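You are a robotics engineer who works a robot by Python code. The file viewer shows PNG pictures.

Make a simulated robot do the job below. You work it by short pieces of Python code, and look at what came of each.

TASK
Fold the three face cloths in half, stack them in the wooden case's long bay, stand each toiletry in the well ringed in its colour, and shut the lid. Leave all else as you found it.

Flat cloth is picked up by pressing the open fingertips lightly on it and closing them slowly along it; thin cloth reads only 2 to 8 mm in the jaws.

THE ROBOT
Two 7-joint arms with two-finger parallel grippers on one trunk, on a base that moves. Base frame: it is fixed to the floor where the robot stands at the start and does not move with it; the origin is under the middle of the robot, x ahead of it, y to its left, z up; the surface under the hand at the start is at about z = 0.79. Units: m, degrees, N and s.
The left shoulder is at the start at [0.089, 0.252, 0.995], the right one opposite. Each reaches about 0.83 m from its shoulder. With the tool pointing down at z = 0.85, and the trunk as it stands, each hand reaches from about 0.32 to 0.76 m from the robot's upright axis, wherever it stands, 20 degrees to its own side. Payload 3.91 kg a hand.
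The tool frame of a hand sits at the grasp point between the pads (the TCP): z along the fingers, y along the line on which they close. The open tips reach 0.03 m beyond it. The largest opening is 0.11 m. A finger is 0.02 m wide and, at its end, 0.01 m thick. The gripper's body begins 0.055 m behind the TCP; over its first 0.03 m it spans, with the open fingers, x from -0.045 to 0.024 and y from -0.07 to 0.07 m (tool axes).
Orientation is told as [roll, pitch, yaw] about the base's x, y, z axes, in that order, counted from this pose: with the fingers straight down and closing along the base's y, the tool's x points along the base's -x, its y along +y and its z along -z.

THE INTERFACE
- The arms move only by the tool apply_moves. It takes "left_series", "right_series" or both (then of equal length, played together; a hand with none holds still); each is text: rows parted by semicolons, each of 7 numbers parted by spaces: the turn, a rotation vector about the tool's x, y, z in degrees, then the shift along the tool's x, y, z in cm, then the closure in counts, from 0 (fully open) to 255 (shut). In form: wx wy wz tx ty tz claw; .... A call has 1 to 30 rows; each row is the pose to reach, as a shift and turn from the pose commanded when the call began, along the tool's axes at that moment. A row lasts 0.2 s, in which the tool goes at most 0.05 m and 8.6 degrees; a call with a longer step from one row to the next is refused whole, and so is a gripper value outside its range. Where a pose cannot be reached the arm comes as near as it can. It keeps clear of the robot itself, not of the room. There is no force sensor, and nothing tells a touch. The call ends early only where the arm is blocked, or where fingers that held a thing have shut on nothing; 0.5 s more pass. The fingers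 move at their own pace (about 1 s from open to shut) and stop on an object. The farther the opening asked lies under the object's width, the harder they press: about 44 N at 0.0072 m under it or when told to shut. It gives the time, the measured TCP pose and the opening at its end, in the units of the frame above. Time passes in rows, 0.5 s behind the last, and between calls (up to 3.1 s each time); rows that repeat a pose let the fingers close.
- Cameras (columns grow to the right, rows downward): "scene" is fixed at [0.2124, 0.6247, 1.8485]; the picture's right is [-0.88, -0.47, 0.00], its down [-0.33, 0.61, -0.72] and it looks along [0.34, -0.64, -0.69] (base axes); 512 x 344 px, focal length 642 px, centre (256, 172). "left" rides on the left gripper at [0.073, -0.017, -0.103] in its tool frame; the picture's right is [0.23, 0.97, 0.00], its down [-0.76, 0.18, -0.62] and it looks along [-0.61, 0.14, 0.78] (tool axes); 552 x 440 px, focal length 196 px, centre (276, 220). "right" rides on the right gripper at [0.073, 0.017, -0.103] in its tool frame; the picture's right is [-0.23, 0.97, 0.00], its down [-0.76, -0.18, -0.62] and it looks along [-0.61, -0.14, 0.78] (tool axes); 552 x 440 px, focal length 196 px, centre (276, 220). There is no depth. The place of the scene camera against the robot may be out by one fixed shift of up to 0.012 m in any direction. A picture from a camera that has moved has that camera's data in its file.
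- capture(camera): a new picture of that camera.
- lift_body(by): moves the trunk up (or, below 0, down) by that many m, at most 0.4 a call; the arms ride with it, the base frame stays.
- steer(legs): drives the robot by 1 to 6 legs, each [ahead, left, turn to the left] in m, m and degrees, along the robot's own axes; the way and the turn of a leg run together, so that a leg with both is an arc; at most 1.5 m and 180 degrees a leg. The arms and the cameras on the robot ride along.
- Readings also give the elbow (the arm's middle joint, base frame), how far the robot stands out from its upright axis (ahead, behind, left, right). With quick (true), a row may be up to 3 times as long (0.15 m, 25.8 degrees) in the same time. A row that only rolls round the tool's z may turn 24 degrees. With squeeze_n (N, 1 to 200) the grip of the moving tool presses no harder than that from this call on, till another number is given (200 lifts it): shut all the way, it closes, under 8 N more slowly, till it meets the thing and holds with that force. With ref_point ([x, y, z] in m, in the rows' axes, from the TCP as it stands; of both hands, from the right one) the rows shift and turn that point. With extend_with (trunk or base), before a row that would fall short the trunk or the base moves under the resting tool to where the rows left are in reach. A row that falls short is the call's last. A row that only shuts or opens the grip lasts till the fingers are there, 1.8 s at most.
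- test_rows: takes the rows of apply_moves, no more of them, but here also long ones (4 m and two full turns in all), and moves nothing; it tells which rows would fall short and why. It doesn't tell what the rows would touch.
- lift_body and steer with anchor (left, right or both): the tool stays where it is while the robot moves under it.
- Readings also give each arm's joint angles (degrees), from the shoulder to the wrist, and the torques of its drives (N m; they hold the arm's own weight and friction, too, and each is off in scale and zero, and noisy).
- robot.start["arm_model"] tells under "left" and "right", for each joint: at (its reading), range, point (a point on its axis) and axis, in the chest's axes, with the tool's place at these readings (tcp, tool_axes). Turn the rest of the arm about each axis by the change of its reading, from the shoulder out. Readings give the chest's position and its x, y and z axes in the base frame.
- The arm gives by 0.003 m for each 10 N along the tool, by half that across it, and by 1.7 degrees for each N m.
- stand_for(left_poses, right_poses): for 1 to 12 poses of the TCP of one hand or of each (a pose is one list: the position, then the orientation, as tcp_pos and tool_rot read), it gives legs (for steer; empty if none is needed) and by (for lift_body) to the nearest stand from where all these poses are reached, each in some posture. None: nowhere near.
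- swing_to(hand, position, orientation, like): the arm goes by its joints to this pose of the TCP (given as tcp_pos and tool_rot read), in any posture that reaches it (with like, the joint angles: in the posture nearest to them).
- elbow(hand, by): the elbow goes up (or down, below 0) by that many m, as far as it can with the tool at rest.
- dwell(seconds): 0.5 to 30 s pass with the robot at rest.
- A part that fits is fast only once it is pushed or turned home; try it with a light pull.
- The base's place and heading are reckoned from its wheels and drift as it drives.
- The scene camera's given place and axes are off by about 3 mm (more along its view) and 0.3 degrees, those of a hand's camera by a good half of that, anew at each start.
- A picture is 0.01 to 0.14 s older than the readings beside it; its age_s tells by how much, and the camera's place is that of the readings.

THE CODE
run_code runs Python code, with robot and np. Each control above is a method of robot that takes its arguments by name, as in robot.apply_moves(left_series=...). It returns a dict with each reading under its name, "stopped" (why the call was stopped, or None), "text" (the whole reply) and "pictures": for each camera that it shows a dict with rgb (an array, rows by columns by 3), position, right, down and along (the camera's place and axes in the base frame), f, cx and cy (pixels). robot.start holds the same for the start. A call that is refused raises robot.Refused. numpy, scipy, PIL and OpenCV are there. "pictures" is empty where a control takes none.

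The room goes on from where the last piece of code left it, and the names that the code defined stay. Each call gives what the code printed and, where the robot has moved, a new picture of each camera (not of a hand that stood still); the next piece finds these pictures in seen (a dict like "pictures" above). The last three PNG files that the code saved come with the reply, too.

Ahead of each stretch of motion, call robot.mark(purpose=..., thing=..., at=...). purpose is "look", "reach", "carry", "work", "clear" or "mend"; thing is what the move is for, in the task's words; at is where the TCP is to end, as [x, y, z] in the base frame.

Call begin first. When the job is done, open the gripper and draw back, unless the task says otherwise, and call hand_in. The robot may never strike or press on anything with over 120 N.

Request:
begin()

```text
The code runs in /workdir/runs/start0.
clock: 0.0
left_tcp_pos: [0.3797, 0.2051, 1.0747]
left_tool_rot: [0.3, 0.4, -0.3]
left_opening: 0.11
left_joint angles: [161.9, 46.6, -81.7, 113.7, 128.7, -109.7, 75.7]
left_joint torques: [11.22, -3.95, 5.89, -2.94, -0.01, 0.0, -0.14]
left_elbow: [0.2891, 0.4728, 1.145]
right_tcp_pos: [0.4029, -0.1618, 1.1558]
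right_tool_rot: [0.0, -0.1, 0.0]
right_opening: 0.11
right_joint angles: [168.9, 33.8, -82.7, 94.4, -48.6, 115.1, -107.4]
right_joint torques: [13.84, -1.8, 4.9, -3.83, 0.05, -0.06, -0.03]
right_elbow: [0.3008, -0.412, 1.1981]
trunk travel left (down, up): [-0.254, 0.26]
robot x, y, heading: [0.0005, -0.0013, -0.2]
stands out: [0.45, 0.32, 0.54, 0.48]
chest position: [0.0726, -0.0, 1.0069]
chest axes: [[0.809, 0.0, -0.5878], [0.0, 1.0, 0.0], [0.5878, 0.0, 0.809]]
at 0 s; pictures: scene, right, left
```

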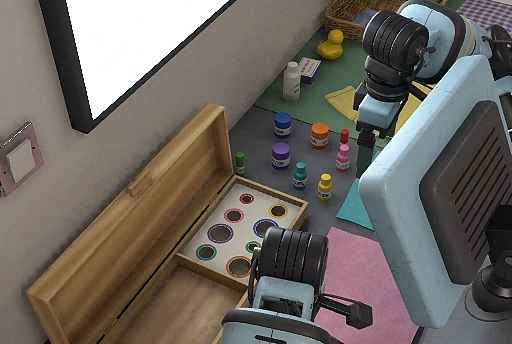

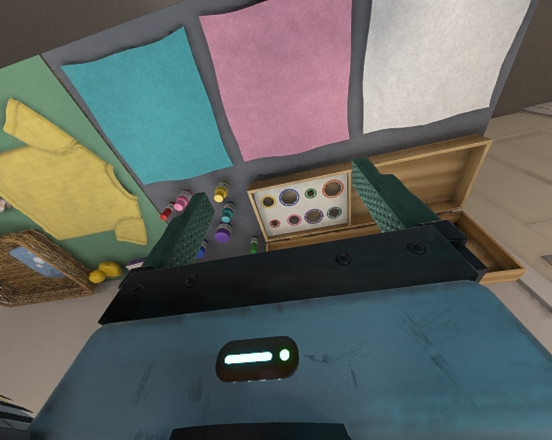

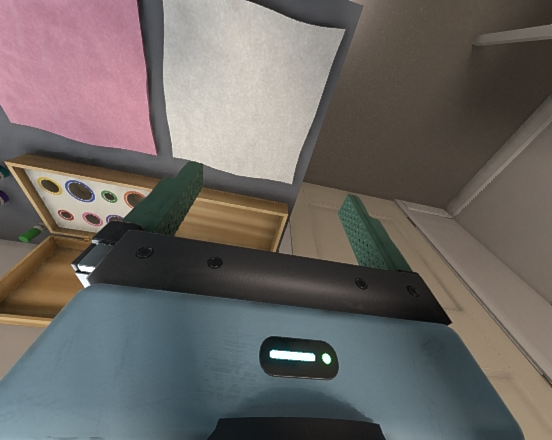

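```python
from PIL import Image
import cv2, json
st=robot.start
print(st.keys())
for k,v in st.items():
    if k not in('pictures','text'): print(k,v)
for c,p in st['pictures'].items():
    print(c,{k:v for k,v in p.items() if k!='rgb'})
def save(p,name,s=3,box=None):
    im=Image.fromarray(p['rgb'] if isinstance(p,dict) else p)
    if box: im=im.crop(box)
    im=im.resize((int(im.width*s),int(im.height*s)),Image.LANCZOS); im.save(name)
P0=st['pictures']
save(P0['scene'],'s.png',3);save(P0['right'],'r.png',3);save(P0['left'],'l.png',3)
```

```text
dict_keys(['stopped', 'text', 'clock', 'left_tcp_pos', 'left_tool_rot', 'left_opening', 'left_joint angles', 'left_joint torques', 'left_elbow', 'right_tcp_pos', 'right_tool_rot', 'right_opening', 'right_joint angles', 'right_joint torques', 'right_elbow', 'trunk travel left (down, up)', 'robot x, y, heading', 'stands out', 'chest position', 'chest axes', 'pictures', 'arm_model'])
stopped None
clock 0.0
left_tcp_pos [0.3797, 0.2051, 1.0747]
left_tool_rot [0.3, 0.4, -0.3]
left_opening 0.11
left_joint angles [161.9, 46.6, -81.7, 113.7, 128.7, -109.7, 75.7]
left_joint torques [11.22, -3.95, 5.89, -2.94, -0.01, 0.0, -0.14]
left_elbow [0.2891, 0.4728, 1.145]
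right_tcp_pos [0.4029, -0.1618, 1.1558]
right_tool_rot [0.0, -0.1, 0.0]
right_opening 0.11
right_joint angles [168.9, 33.8, -82.7, 94.4, -48.6, 115.1, -107.4]
right_joint torques [13.84, -1.8, 4.9, -3.83, 0.05, -0.06, -0.03]
right_elbow [0.3008, -0.412, 1.1981]
trunk travel left (down, up) [-0.254, 0.26]
robot x, y, heading [0.0005, -0.0013, -0.2]
stands out [0.45, 0.32, 0.54, 0.48]
chest position [0.0726, -0.0, 1.0069]
chest axes [[0.809, 0.0, -0.5878], [0.0, 1.0, 0.0], [0.5878, 0.0, 0.809]]
arm_model {'left': {'at': [161.92, 46.58, -81.67, 113.74, 128.71, -109.75, 75.7], 'range': [[-66.0, 170.0], [-23.0, 147.0], [-147.0, 147.0], [2.0, 144.0], [-164.0, 164.0], [-115.0, 115.0], [-172.0, 172.0]], 'point': [[0.02, 0.182, 0.0], [0.02, 0.252, 0.0], [0.0413, 0.3245, 0.0652], [0.0936, 0.4733, 0.2393], [0.0997, 0.3951, 0.3057], [0.098, 0.204, 0.39], [0.1301, 0.2043, 0.3453]], 'axis': [[0.0, -1.0, 0.0], [-0.9506, 0.0, 0.3103], [-0.2133, -0.7263, -0.6535], [0.9733, -0.0996, -0.207], [0.0079, 0.915, -0.4035], [-0.7878, -0.2428, -0.566], [-0.5823, -0.0058, 0.813]], 'slides': [False, False, False, False, False, False, False], 'tcp': [0.2087, 0.2051, 0.2355], 'tool_axes': [[-0.813, 0.0044, -0.5822], [0.0002, 1.0, 0.0072], [0.5823, 0.0058, -0.813]]}, 'right': {'at': [168.95, 33.81, -82.72, 94.4, -48.61, 115.1, -107.36], 'range': [[-66.0, 170.0], [-23.0, 147.0], [-147.0, 147.0], [2.0, 144.0], [-164.0, 164.0], [-115.0, 115.0], [-172.0, 172.0]], 'point': [[0.02, -0.182, 0.0], [0.02, -0.252, 0.0], [0.0359, -0.3075, 0.0814], [0.0725, -0.4124, 0.2884], [0.0742, -0.3422, 0.3634], [0.0677, -0.1616, 0.4682], [0.1001, -0.1617, 0.4238]], 'axis': [[0.0, -1.0, 0.0], [0.9815, 0.0, -0.1917], [0.1593, -0.5564, 0.8155], [-0.9871, -0.1053, 0.121], [-0.0307, 0.8645, 0.5017], [-0.7707, 0.2991, -0.5626],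 [0.5894, -0.0009, -0.8078]], 'slides': [False, False, False, False, False, False, False], 'tcp': [0.1797, -0.1618, 0.3147], 'tool_axes': [[-0.8078, 0.0008, -0.5894], [0.0011, 1.0, -0.0002], [0.5894, -0.0009, -0.8078]]}}
scene {'position': array([0.2124, 0.6247, 1.8485]), 'right': array([-0.882 , -0.4712,  0.    ]), 'down': array([-0.3269,  0.6119, -0.7202]), 'along': array([ 0.3394, -0.6353, -0.6937]), 'f': 641.9, 'cx': 256.0, 'cy': 172.0, 'age_s': 0.092}
right {'position': array([ 0.3299, -0.1453,  1.2587]), 'right': array([2.269e-01, 9.739e-01, 5.000e-04]), 'down': array([ 0.7594, -0.1772,  0.6261]), 'along': array([ 0.6098, -0.1416, -0.7798]), 'f': 195.5, 'cx': 276.0, 'cy': 220.0, 'age_s': 0.048}
left {'position': array([0.3072, 0.1882, 1.1794]), 'right': array([-0.2239,  0.9746,  0.0074]), 'down': array([0.7654, 0.1711, 0.6203]), 'along': array([ 0.6033,  0.1446, -0.7843]), 'f': 195.5, 'cx': 276.0, 'cy': 220.0, 'age_s': 0.029}
at 0 s; pictures: s.png, r.png, l.png
```

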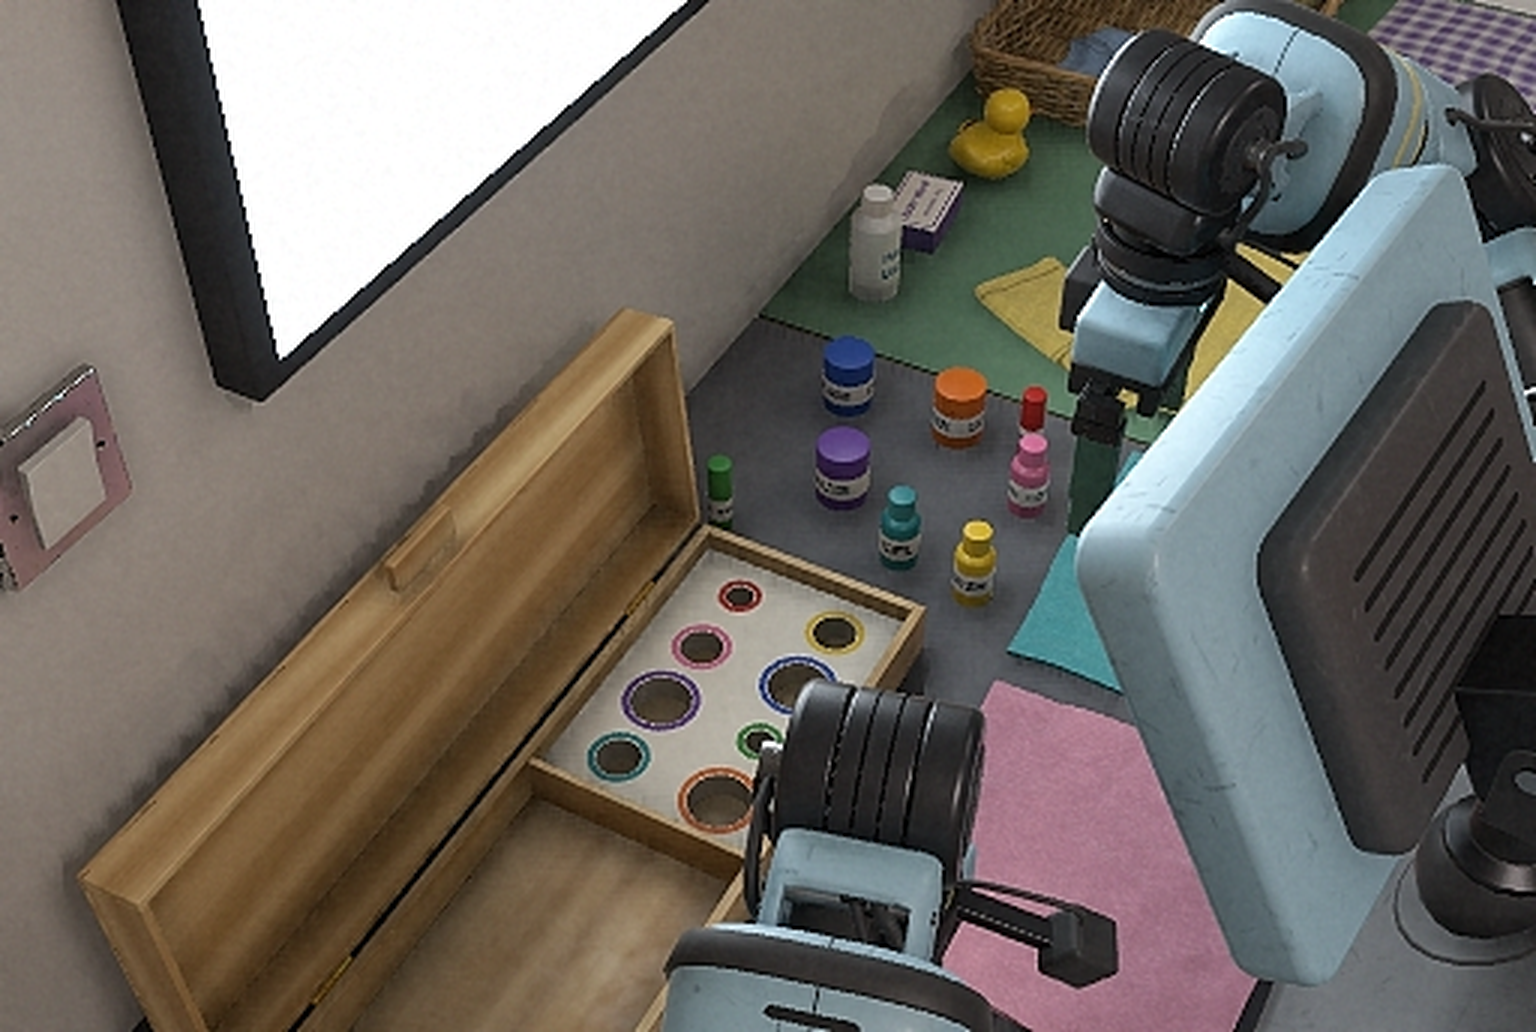

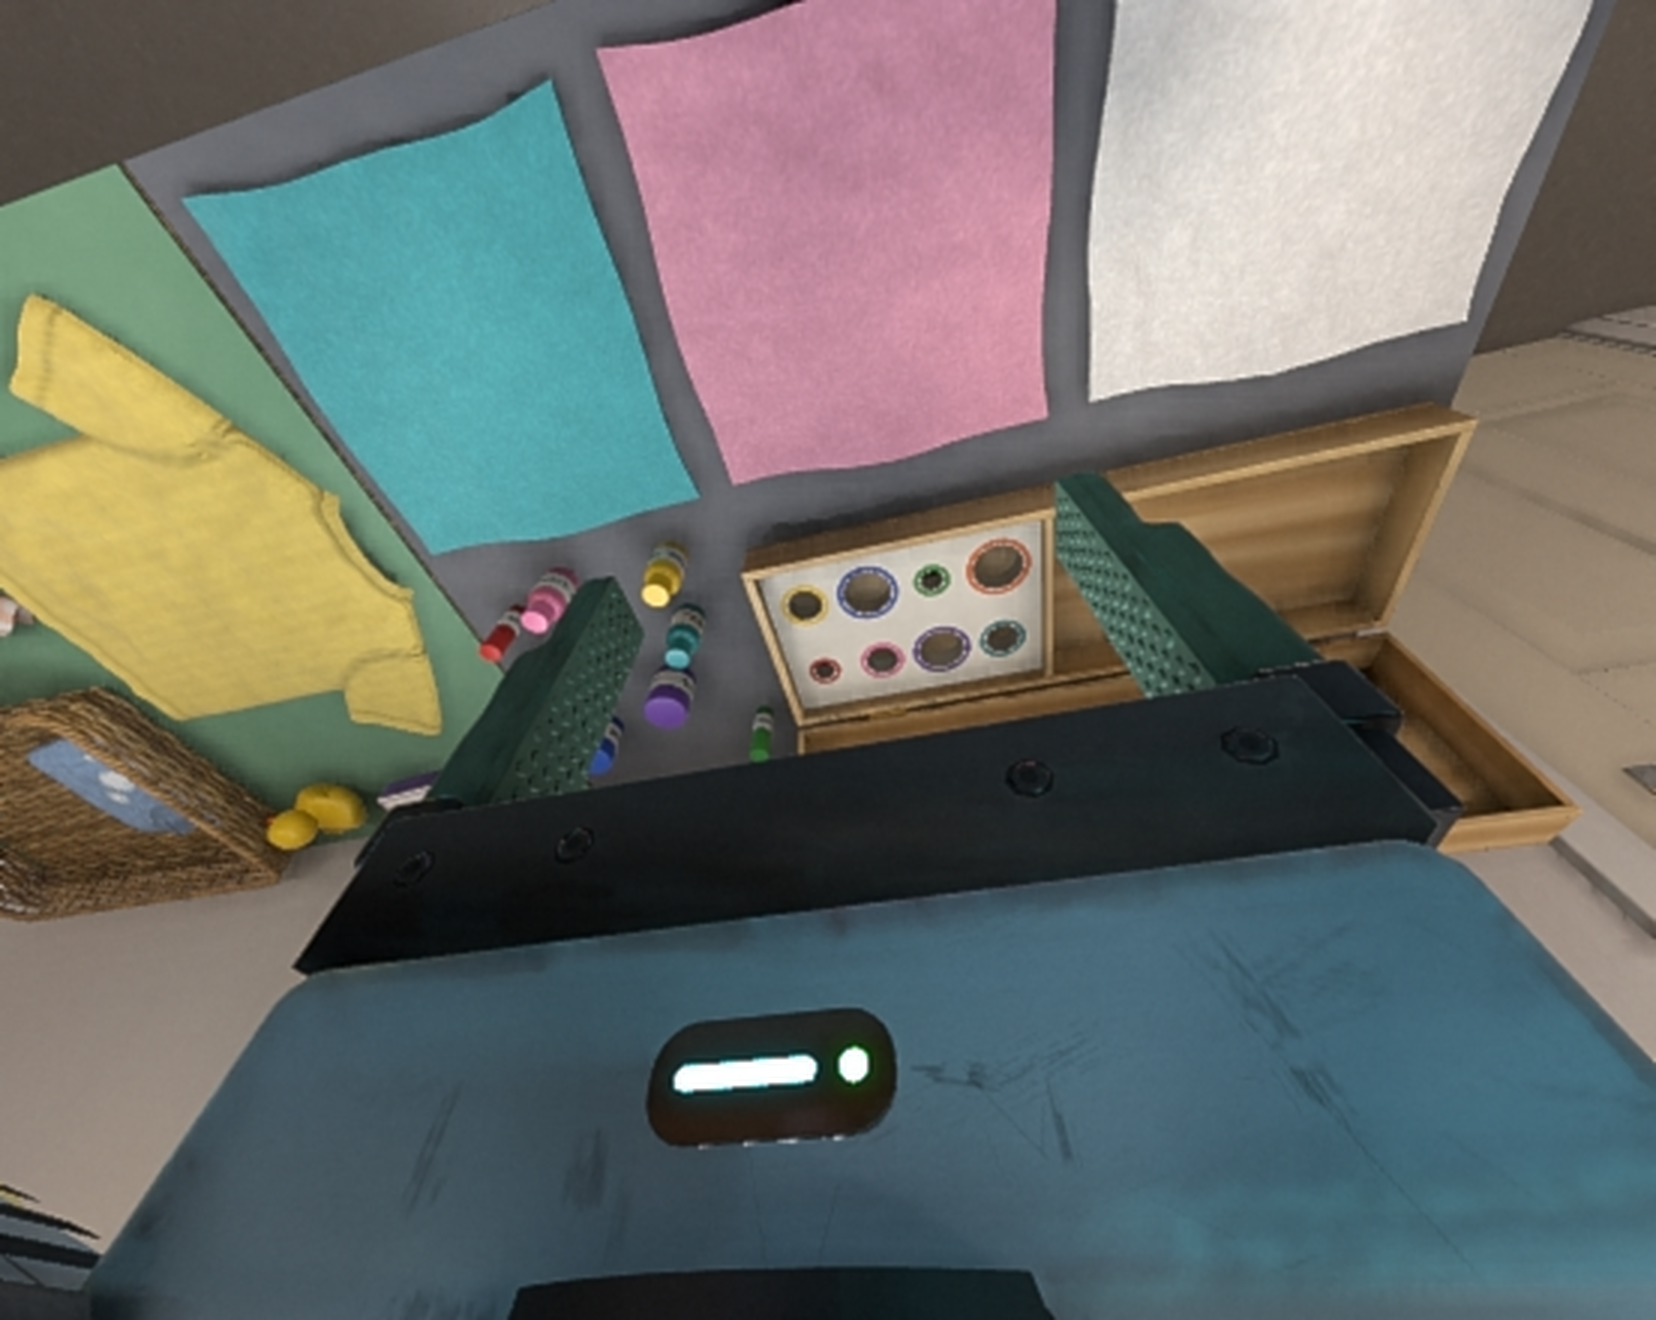

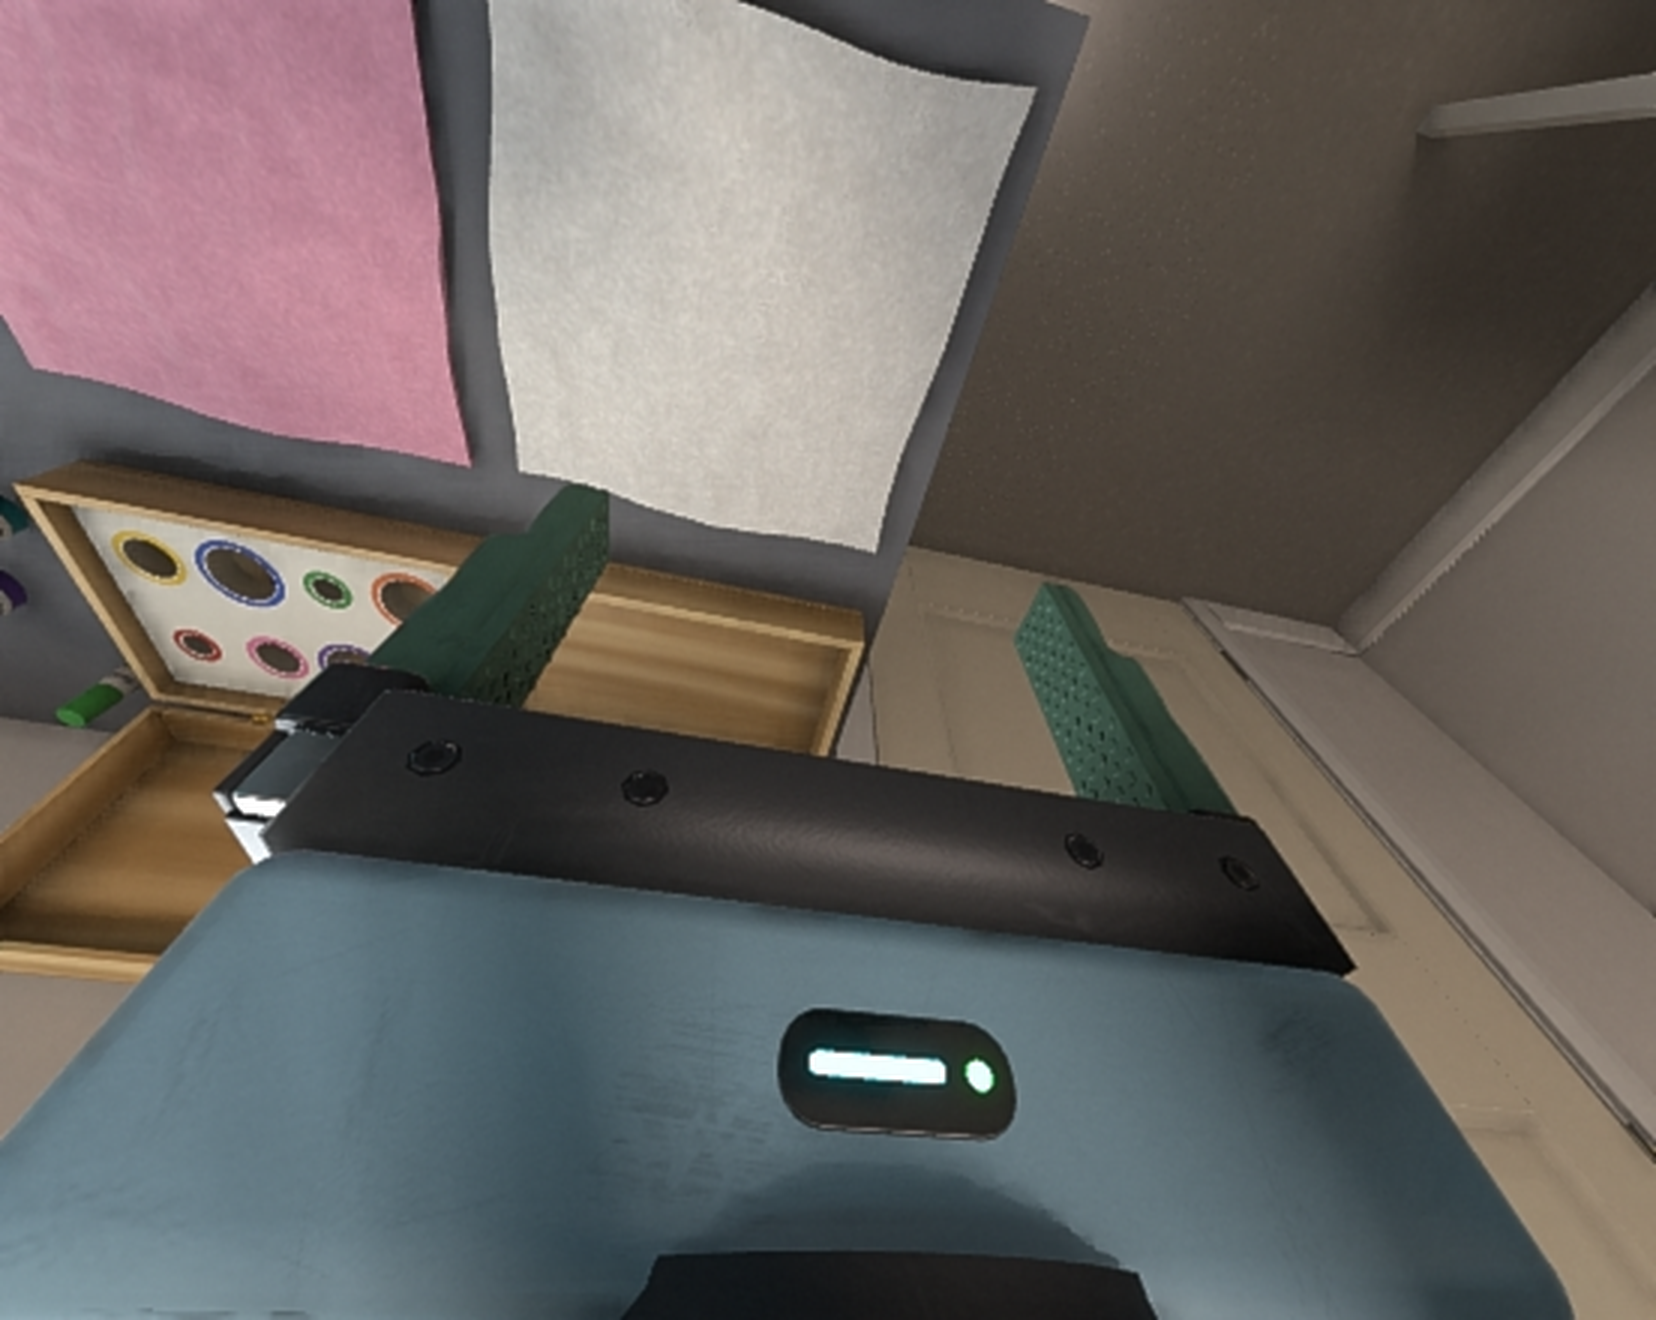

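```python
def ray(p,u,v):
    d=np.array(p['along'])+np.array(p['right'])*(u-p['cx'])/p['f']+np.array(p['down'])*(v-p['cy'])/p['f']
    return np.array(p['position']),d/np.linalg.norm(d)
def onz(p,u,v,z):
    o,d=ray(p,u,v); return o+d*(z-o[2])/d[2]
def proj(p,X):
    X=np.array(X,float)-p['position']
    w=X@p['along']
    return np.stack([p['cx']+p['f']*(X@p['right'])/w,p['cy']+p['f']*(X@p['down'])/w],-1)
def tri(obs):
    A=np.zeros((3,3));b=np.zeros(3);R=[]
    for p,u,v in obs:
        o,d=ray(p,u,v);M=np.eye(3)-np.outer(d,d);A+=M;b+=M@o;R.append((o,M))
    X=np.linalg.solve(A,b)
    return X,[round(float(np.linalg.norm(M@(X-o))),4) for o,M in R]
def ortho(p,z,xr=(0.1,0.9),yr=(-0.6,0.4),ppm=1400,grid=0.05):
    xs=np.arange(xr[1],xr[0],-1/ppm);ys=np.arange(yr[1],yr[0],-1/ppm)
    Y,X=np.meshgrid(ys,xs);Q=np.stack([X,Y,np.full_like(X,z)],-1)
    uv=proj(p,Q).astype(np.float32)-0.5
    im=cv2.remap(np.ascontiguousarray(p['rgb']),uv[...,0],uv[...,1],cv2.INTER_CUBIC)
    im[((Q-p['position'])@p['along'])<0]=0
    if grid:
        ov=im.copy()
        for x in np.arange(np.ceil(xr[0]/grid)*grid,xr[1],grid):
            r=int(round((xr[1]-x)*ppm));cv2.line(ov,(0,r),(im.shape[1],r),(255,255,255),1)
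        for y in np.arange(np.ceil(yr[0]/grid)*grid,yr[1],grid):
            c=int(round((yr[1]-y)*ppm));cv2.line(ov,(c,0),(c,im.shape[0]),(255,255,255),1)
        im=cv2.addWeighted(im,0.7,ov,0.3,0)
        for x in np.arange(np.ceil(xr[0]/grid)*grid,xr[1],grid):
            r=int(round((xr[1]-x)*ppm));cv2.putText(im,'%.2f'%x,(2,r-2),0,0.45,(255,255,0),1)
        for y in np.arange(np.ceil(yr[0]/grid)*grid,yr[1],grid):
            c=int(round((yr[1]-y)*ppm));cv2.putText(im,'%.2f'%y,(c+2,12),0,0.45,(255,255,0),1)
    return im
S,R_,L_=P0['scene'],P0['right'],P0['left']
np.set_printoptions(precision=4,suppress=True)
def T3(*a): 
    X,e=tri([(p,u/3,v/3) for p,u,v in a]); return X,e
print('pink far-right',T3((S,997,681),(R_,733,485),(L_,33,368)))
print('pink far-left',T3((R_,1047,417),(L_,471,465)))
print('white far-right',T3((R_,1090,402),(L_,519,471)))
print('white far-left',T3((R_,1467,320),(L_,877,552)))
print('teal far-left',T3((S,1008,652),(R_,698,497)))
print('case near right top',T3((S,926,607),(R_,742,574),(L_,14,484)))
print('case near left top',T3((R_,1476,421),(L_,864,643)))
print('case near right bottom',T3((R_,748,549),(L_,78,462)))
print('case near left bottom',T3((R_,1432,403),(L_,862,612)))
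print('case far right top',T3((S,704,524),(R_,800,726),(L_,152,703)))
print('yellow well',T3((S,835,633),(R_,804,605),(L_,148,558)))
print('blue well',T3((S,798,684),(R_,867,592),(L_,240,573)))
print('green well',T3((S,760,741),(R_,932,579),(L_,327,589)))
print('orange well',T3((S,720,800),(R_,998,566)))
print('red well',T3((S,740,596),(R_,824,670),(L_,197,644)))
print('pink well',T3((S,702,647),(R_,883,660),(L_,277,657)))
print('purple well',T3((S,661,700),(R_,941,648)))
print('teal well',T3((S,619,757),(R_,1002,637)))
print('lid top left inner',T3((S,145,905),(R_,1578,811)))
print('yellow top',T3((S,978,531),(R_,655,594)))
print('teal top',T3((S,902,495),(R_,678,657)))
print('purple top',T3((S,843,443),(R_,667,711)))
print('pink top',T3((S,1034,443),(R_,535,621)))
print('red top',T3((S,1034,394),(R_,491,652)))
print('green top',T3((S,720,464),(R_,759,755),(L_,70,716)))
Image.fromarray(ortho(R_,0.79)).save('r.png');Image.fromarray(ortho(L_,0.79)).save('l.png');Image.fromarray(ortho(S,0.79)).save('s.png')
```

```text
pink far-right (array([ 0.4994, -0.2679,  0.7854]), [0.0057, 0.0019, 0.0047])
pink far-left (array([ 0.5007, -0.0115,  0.7866]), [0.0018, 0.0018])
white far-right (array([0.4968, 0.0201, 0.7878]), [0.0014, 0.0014])
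white far-left (array([0.4997, 0.2724, 0.7915]), [0.0007, 0.0007])
teal far-left (array([ 0.5024, -0.2962,  0.7936]), [0.0024, 0.0024])
case near right top (array([ 0.5631, -0.2778,  0.8214]), [0.0066, 0.0028, 0.0053])
case near left top (array([0.5603, 0.2771, 0.8237]), [0.0012, 0.0012])
case near right bottom (array([ 0.5601, -0.2737,  0.7802]), [0.0015, 0.0015])
case near left bottom (array([0.5589, 0.2773, 0.7836]), [0.0012, 0.0012])
case far right top (array([ 0.7485, -0.2752,  0.8249]), [0.0053, 0.0026, 0.004])
yellow well (array([ 0.6156, -0.2368,  0.8065]), [0.0062, 0.0026, 0.005])
blue well (array([ 0.6147, -0.1779,  0.808 ]), [0.0078, 0.0029, 0.0059])
green well (array([ 0.6134, -0.1188,  0.8099]), [0.0071, 0.0025, 0.0054])
orange well (array([ 0.6123, -0.0609,  0.8169]), [0.0038, 0.0038])
red well (array([ 0.6958, -0.2375,  0.8051]), [0.0064, 0.003, 0.0055])
pink well (array([ 0.6936, -0.1772,  0.8085]), [0.0064, 0.0029, 0.0059])
purple well (array([ 0.6923, -0.1187,  0.8148]), [0.0042, 0.0042])
teal well (array([ 0.6917, -0.061 ,  0.8153]), [0.004, 0.004])
lid top left inner (array([0.7631, 0.2704, 1.017 ]), [0.0026, 0.0026])
yellow top (array([ 0.5512, -0.3417,  0.8544]), [0.0035, 0.0035])
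teal top (array([ 0.6169, -0.3492,  0.8546]), [0.0039, 0.0039])
purple top (array([ 0.6887, -0.3938,  0.8405]), [0.0045, 0.0045])
pink top (array([ 0.5528, -0.4517,  0.854 ]), [0.0032, 0.0032])
red top (array([ 0.5785, -0.5146,  0.8459]), [0.0032, 0.0032])
green top (array([ 0.761 , -0.3235,  0.8419]), [0.0057, 0.0041, 0.0061])
at 0 s; pictures: r.png, l.png, s.png
```

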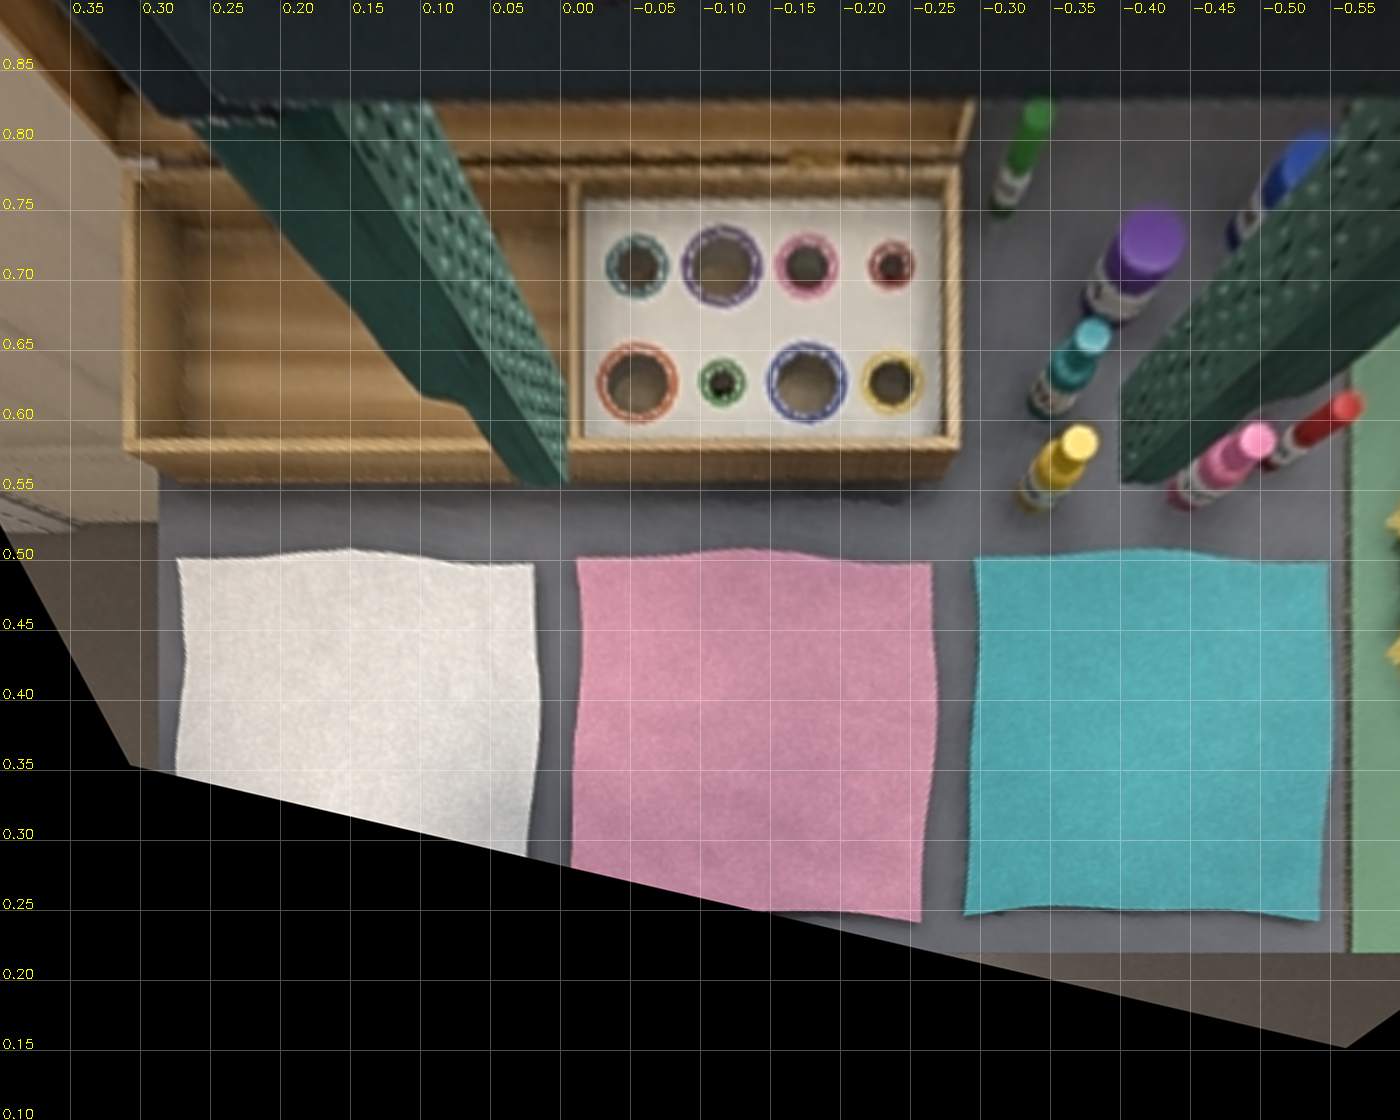

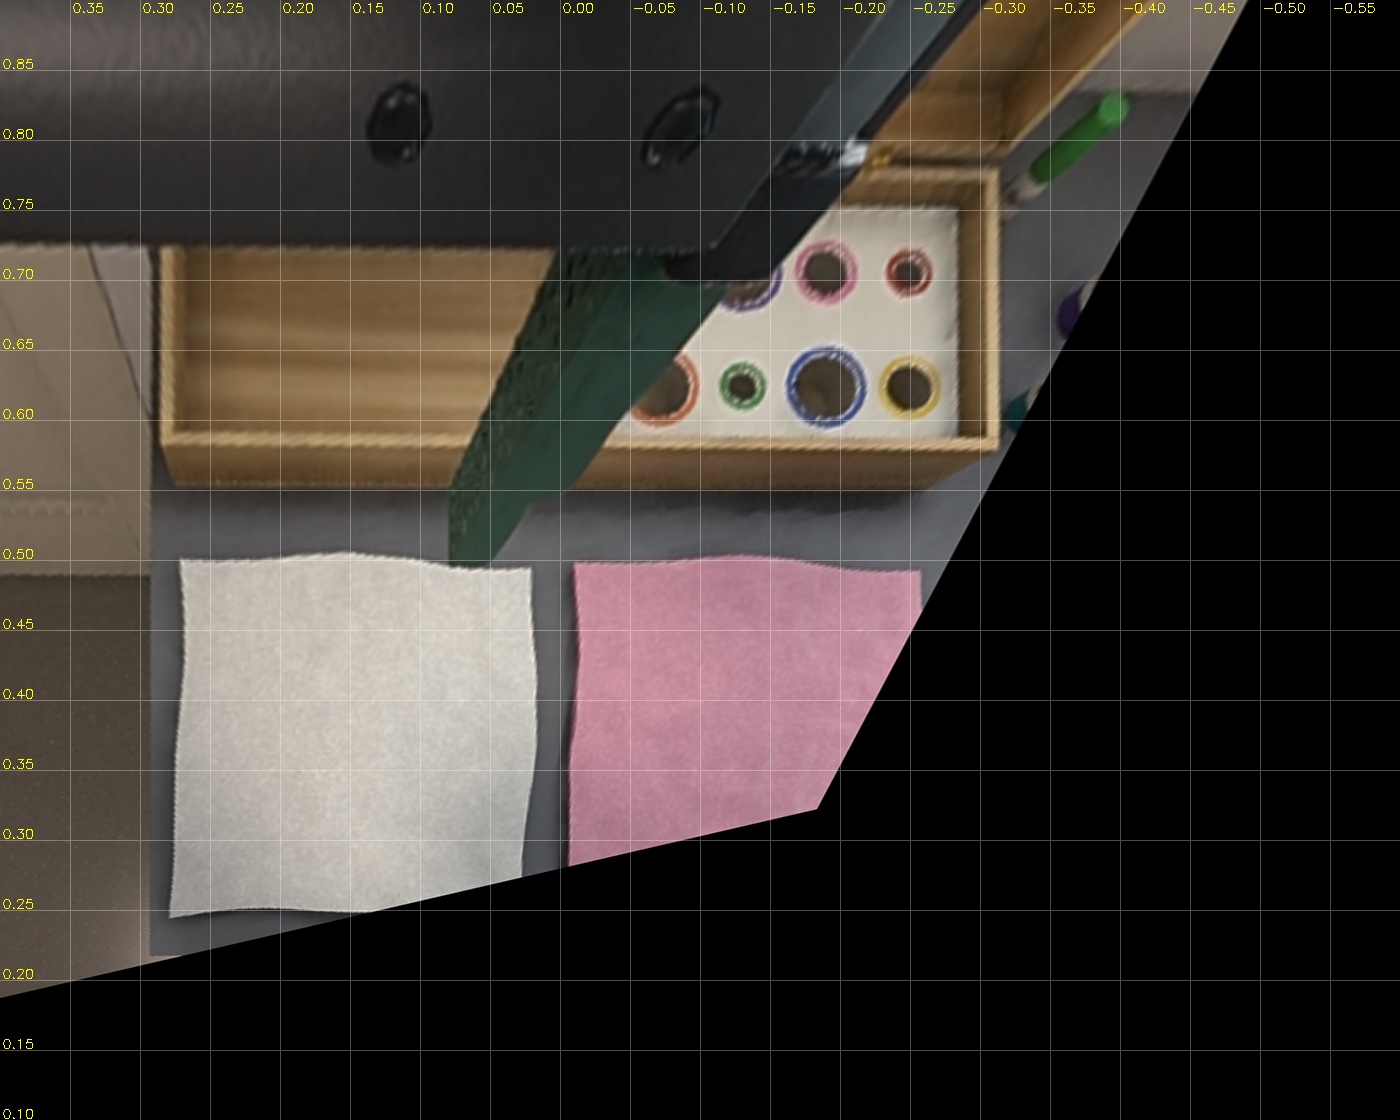

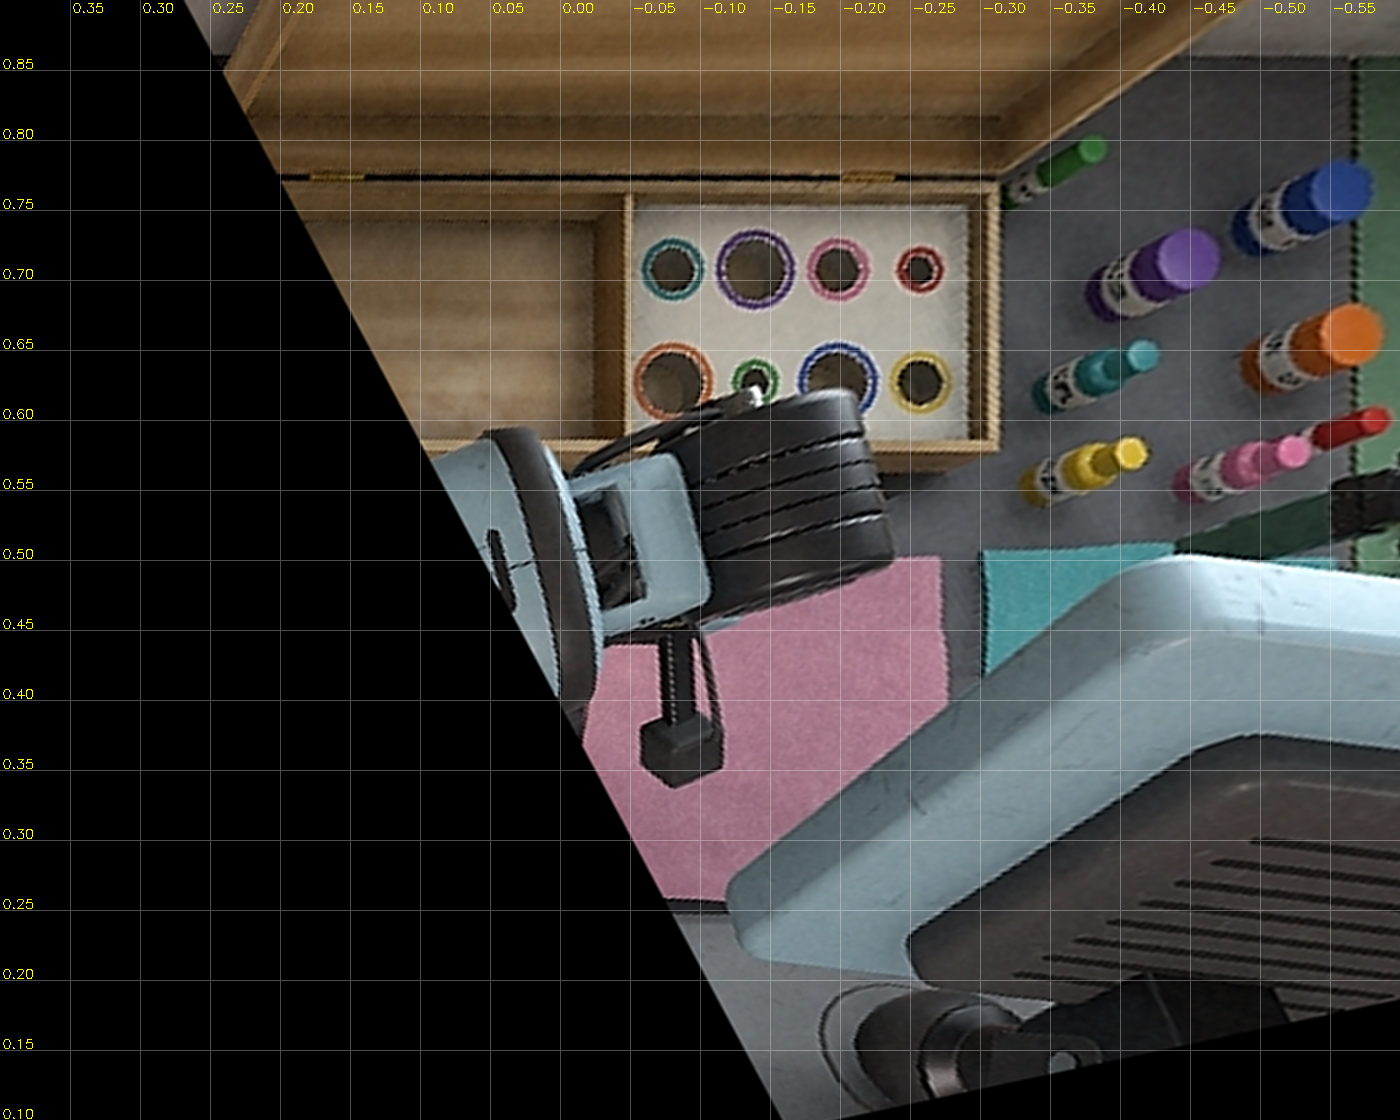

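```python
from scipy.spatial.transform import Rotation as Rot, Slerp
RD=np.diag([-1.,1,-1])
def RPY(r,p,y): return Rot.from_euler('xyz',[r,p,y],degrees=True).as_matrix()@RD
def toRPY(R): return Rot.from_matrix(R@RD.T).as_euler('xyz',degrees=True)
def ORI(yaw=0,fwd=0,side=0):
    # yaw about vertical, then lean fingers forward (+x) by fwd, and to +y by side
    return Rot.from_euler('x',side,degrees=True).as_matrix()@Rot.from_euler('y',-fwd,degrees=True).as_matrix()@RPY(0,0,yaw)
def cnt(o): return int(round(np.clip(255*(1-o/0.11),0,255)))
last=dict(st)
CMD={}
def sync(r=None,hands=('left','right')):
    r=r or last
    for h in hands:
        c=CMD.get(h,(0,0,0))[2]
        CMD[h]=(np.array(r[h+'_tcp_pos'],float),RPY(*r[h+'_tool_rot']),c)
sync()
def rows(h,poses):
    p0,R0,_=CMD[h];out=[]
    for p,R,c in poses:
        w=Rot.from_matrix(R0.T@R).as_rotvec(degrees=True);t=R0.T@(np.array(p)-p0)*100
        out.append(' '.join('%.3f'%x for x in (*w,*t))+' %d'%int(round(c)))
    return '; '.join(out)
def show(r):
    for k in ('stopped','clock','left_tcp_pos','left_tool_rot','left_opening','left_joint angles','left_joint torques','right_tcp_pos','right_tool_rot','right_opening','right_joint angles','right_joint torques','robot x, y, heading','chest position'):
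        if k in r: print(k,r[k])
def test(L=None,Rr=None):
    kw={}
    if L: kw['left_series']=rows('left',L)
    if Rr: kw['right_series']=rows('right',Rr)
    r=robot.test_rows(**kw); print(r['text']); return r
def tcp(tip,R): return np.array(tip,float)-0.03*R[:,2]
Ra=ORI(-90);Rb=ORI(-90,30)
for name,yc in (('white',0.147),('pink',-0.136),('teal',-0.42)):
    print('==',name)
    mk=lambda y:[(tcp([0.375,y,0.86],Ra),Ra,140),(tcp([0.375,y,0.787],Ra),Ra,140),(tcp([0.5,y,0.92],Rb),Rb,255),(tcp([0.39,y,0.80],Rb),Rb,255)]
    test(mk(yc+.095),mk(yc-.095))
print('== bay')
mk=lambda y:[(tcp([0.375,y,0.86],Ra),Ra,140),(tcp([0.55,y,0.97],Rb),Rb,255),(tcp([0.72,y,0.95],Rb),Rb,255),(tcp([0.72,y,0.91],Rb),Rb,255),(tcp([0.6,y,0.81],Rb),Rb,255)]
test(mk(0.127+.095),mk(0.127-.095))
save(L_,'l.png',6,(150,0,370,200))
save(R_,'r.png',6,(50,10,250,200))
```

```text
== white
left hand would fall short: row 4 (row 4: joint 4 at its end (1 is at the shoulder); short by 0.086 m and 0.0 degrees; the last pose is in reach with the trunk moved by 0.15 m; with extend_with the robot looks for a place from which the rows are in reach)
== pink
right hand would fall short: row 4 (row 4: joint 4 at its end (1 is at the shoulder); short by 0.085 m and 0.0 degrees; the last pose is in reach with the trunk moved by 0.15 m; with extend_with the robot looks for a place from which the rows are in reach)
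== teal
left hand would fall short: row 1, 2, 3, 4 (row 1: the arm would meet the robot's body; short by 0.197 m and 32.0 degrees; no clear posture reaches the last pose from here; it does with the base 0.0 m ahead and -0.2 to the left; with extend_with the robot looks for a place from which the rows are in reach)
== bay
every row is in reach
at 0 s; pictures: scene, l.png, r.png
```

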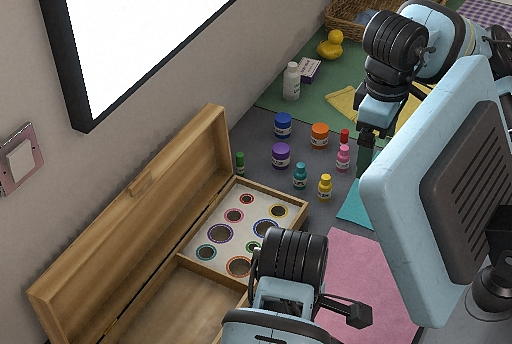

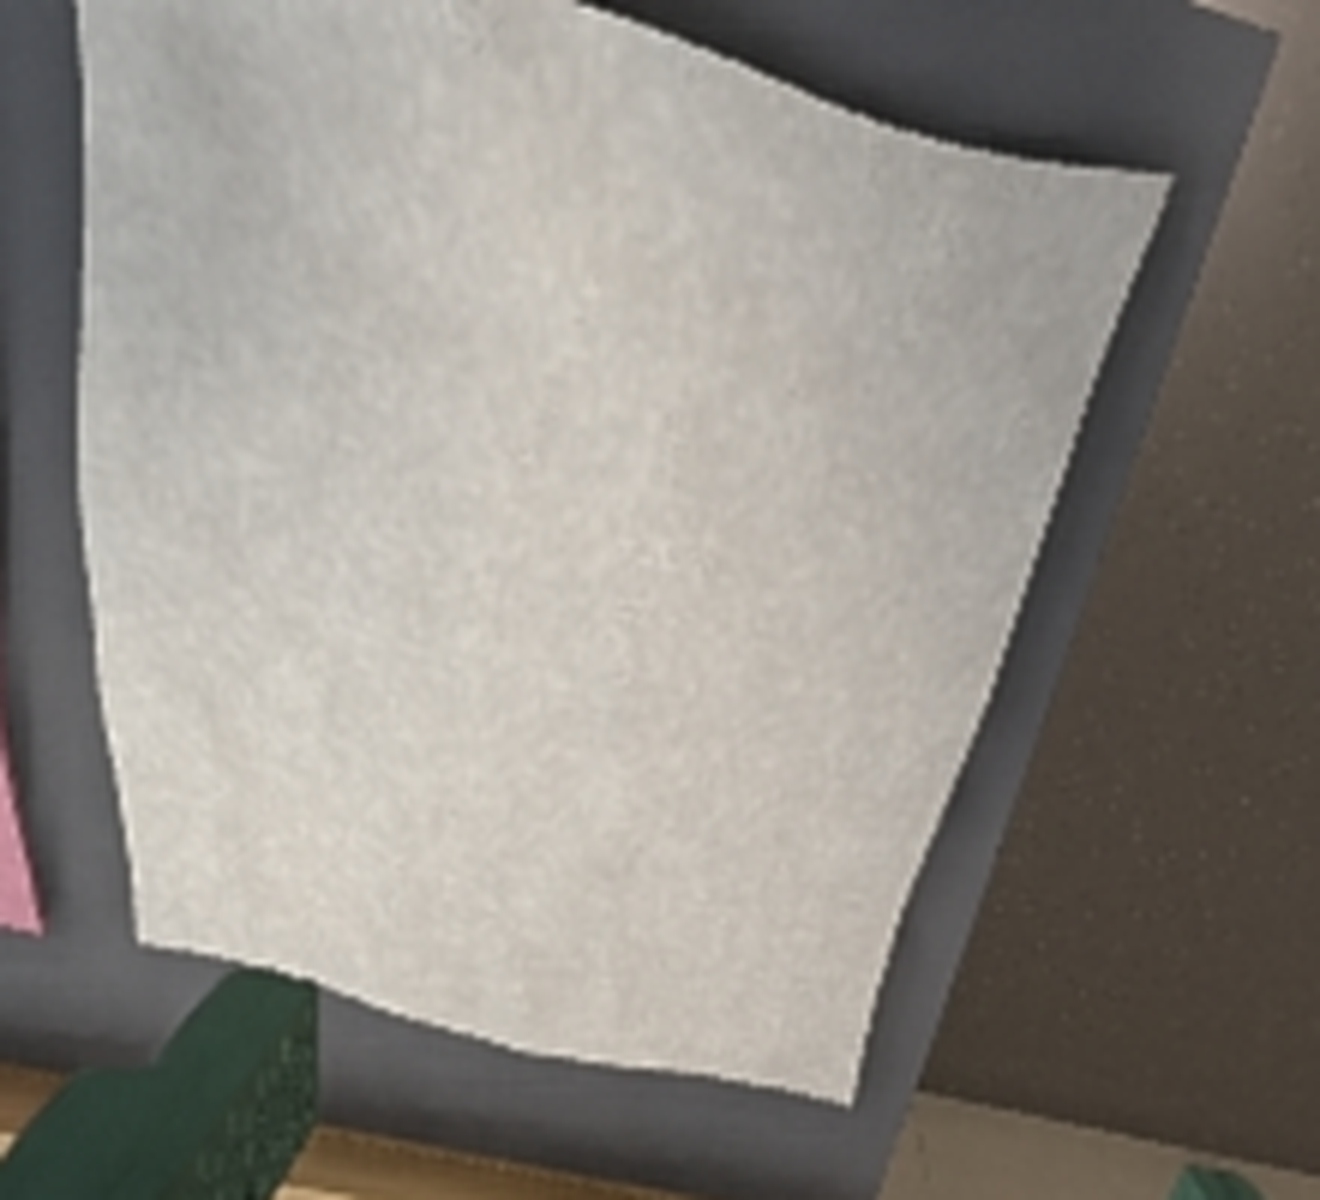

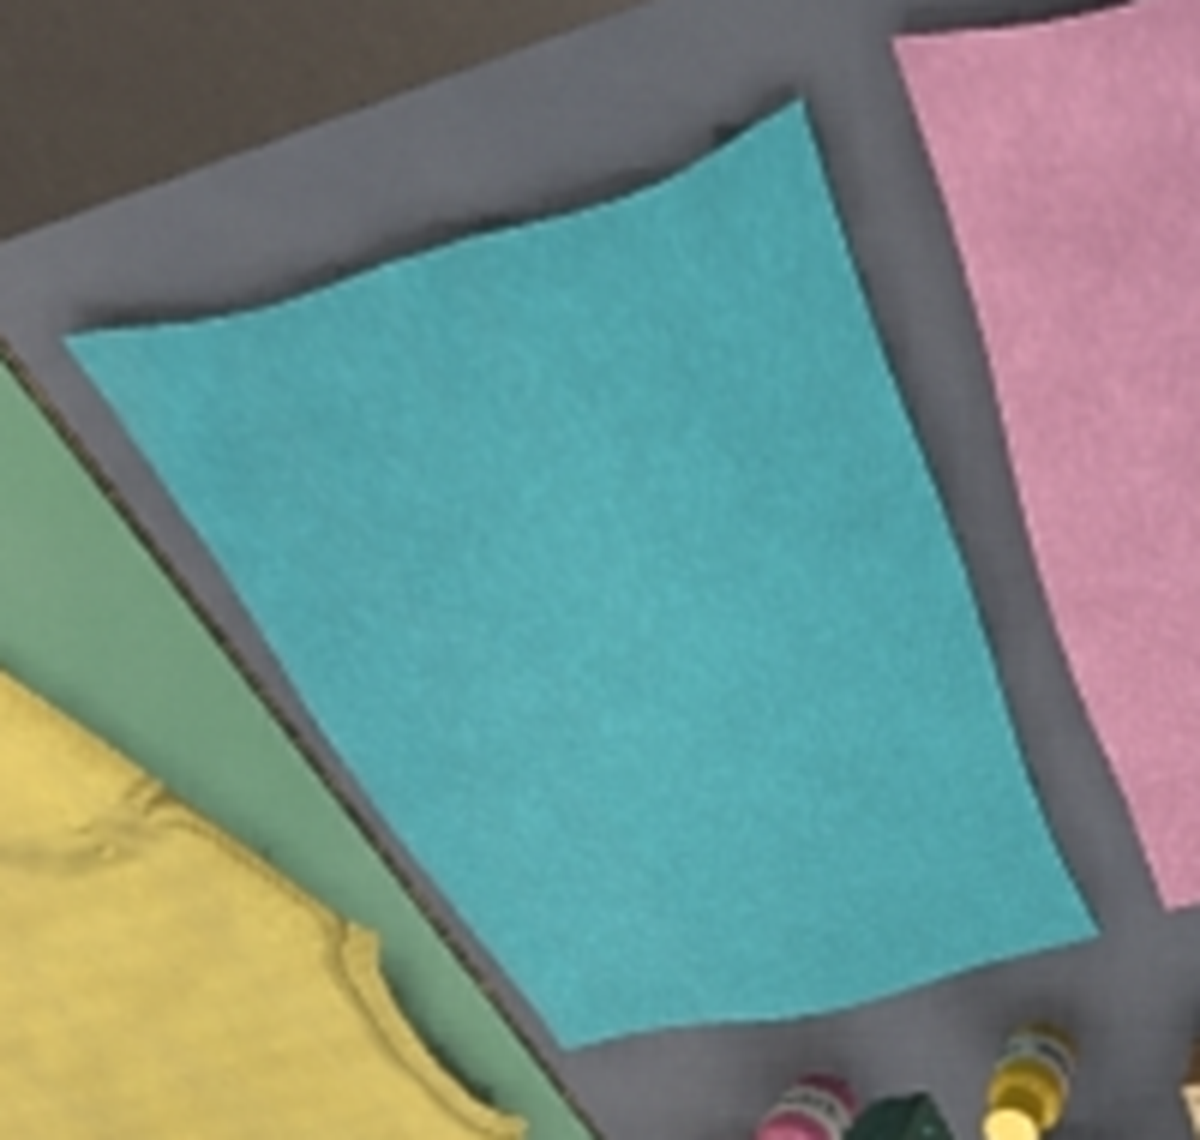

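```python
from scipy.interpolate import PchipInterpolator
def path(W,v=0.04,w=7.5,ease=True):
    # W: dict hand -> list of waypoints (pos,R,claw); equal lengths; v: m per row (scalar or per segment)
    hs=list(W);n=len(W[hs[0]]);vs=np.broadcast_to(v,(n,))
    full={h:[CMD[h]]+list(W[h]) for h in hs}
    T=[0]
    for i in range(n):
        d=0.3
        for h in hs:
            a,b=full[h][i],full[h][i+1]
            d=max(d,np.linalg.norm(np.array(a[0])-b[0])/vs[i],np.degrees(Rot.from_matrix(a[1].T@b[1]).magnitude())/w)
        T.append(T[-1]+d)
    T=np.array(T);N=max(1,int(np.ceil(T[-1]+(1 if ease and T[-1]>2 else 0))))
    while True:
        s=np.arange(1,N+1)/N
        if ease and N>3:
            a=1.0/N; vm=1/(1-a)
            s=np.where(s<a,vm*s*s/(2*a),np.where(s>1-a,1-vm*(1-s)**2/(2*a),vm*(s-a/2)))
        ts=s*T[-1];out={};ok=True
        for h in hs:
            f=full[h];R0=f[0][1]
            Pp=PchipInterpolator(T,np.array([x[0] for x in f],float))(ts)
            Rv=PchipInterpolator(T,np.array([Rot.from_matrix(R0.T@x[1]).as_rotvec() for x in f]))(ts)
            C=np.interp(ts,T,[x[2] for x in f])
            out[h]=[(Pp[i],R0@Rot.from_rotvec(Rv[i]).as_matrix(),C[i]) for i in range(N)]
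            q=[f[0]]+out[h]
            for a_,b_ in zip(q[:-1],q[1:]):
                if np.linalg.norm(a_[0]-b_[0])>0.0495 or np.degrees(Rot.from_matrix(a_[1].T@b_[1]).magnitude())>8.5: ok=False
        if ok: return out
        N+=1
def tst(O): 
    print('rows',len(next(iter(O.values()))));return test(O.get('left'),O.get('right'))
PICS=[]
def run(O,verbose=True,**kw):
    global last
    N=len(next(iter(O.values())));k=int(np.ceil(N/30));m=int(np.ceil(N/k))
    for i in range(0,N,m):
        r=robot.apply_moves(**{h+'_series':rows(h,O[h][i:i+m]) for h in O},**kw)
        last=r
        for h in O: 
            p,R,c=O[h][i:i+m][-1];CMD[h]=(np.array(p,float),R,c)
        if r['stopped']:
            print('STOPPED',r['text']);raise RuntimeError('stopped')
    PICS.append(r['pictures'])
    if verbose:
        for h in O:
            print(h,'tcp',r[h+'_tcp_pos'],'err mm',np.round(1000*(np.array(r[h+'_tcp_pos'])-CMD[h][0]),1),'rot',r[h+'_tool_rot'],'open',r[h+'_opening'],'\n   q',r[h+'_joint angles'],'tau',r[h+'_joint torques'])
    return r
Rc=ORI(-90,-30)
for name,yc in (('white',0.147),('pink',-0.136)):
    print('==',name)
    mk=lambda y:[(tcp([0.375,y,0.86],Ra),Ra,140),(tcp([0.375,y,0.785],Ra),Ra,140),(tcp([0.375,y,0.86],Ra),Ra,255),(tcp([0.33,y,0.92],ORI(-90,-15)),ORI(-90,-15),255),(tcp([0.27,y,0.91],Rc),Rc,255),(tcp([0.33,y,0.85],Rc),Rc,255),(tcp([0.39,y,0.80],Rc),Rc,255)]
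    test(mk(yc+.095),mk(yc-.095))
O=path({'left':[(tcp([0.374,0.242,0.835],Ra),Ra,cnt(0.05))],'right':[(tcp([0.374,0.052,0.835],Ra),Ra,cnt(0.05))]})
r=tst(O);print(r.keys())
```

```text
== white
every row is in reach
== pink
every row is in reach
rows 14
every row is in reach
dict_keys(['stopped', 'text', 'every row is in reach', 'pictures'])
at 0 s; pictures: scene
```

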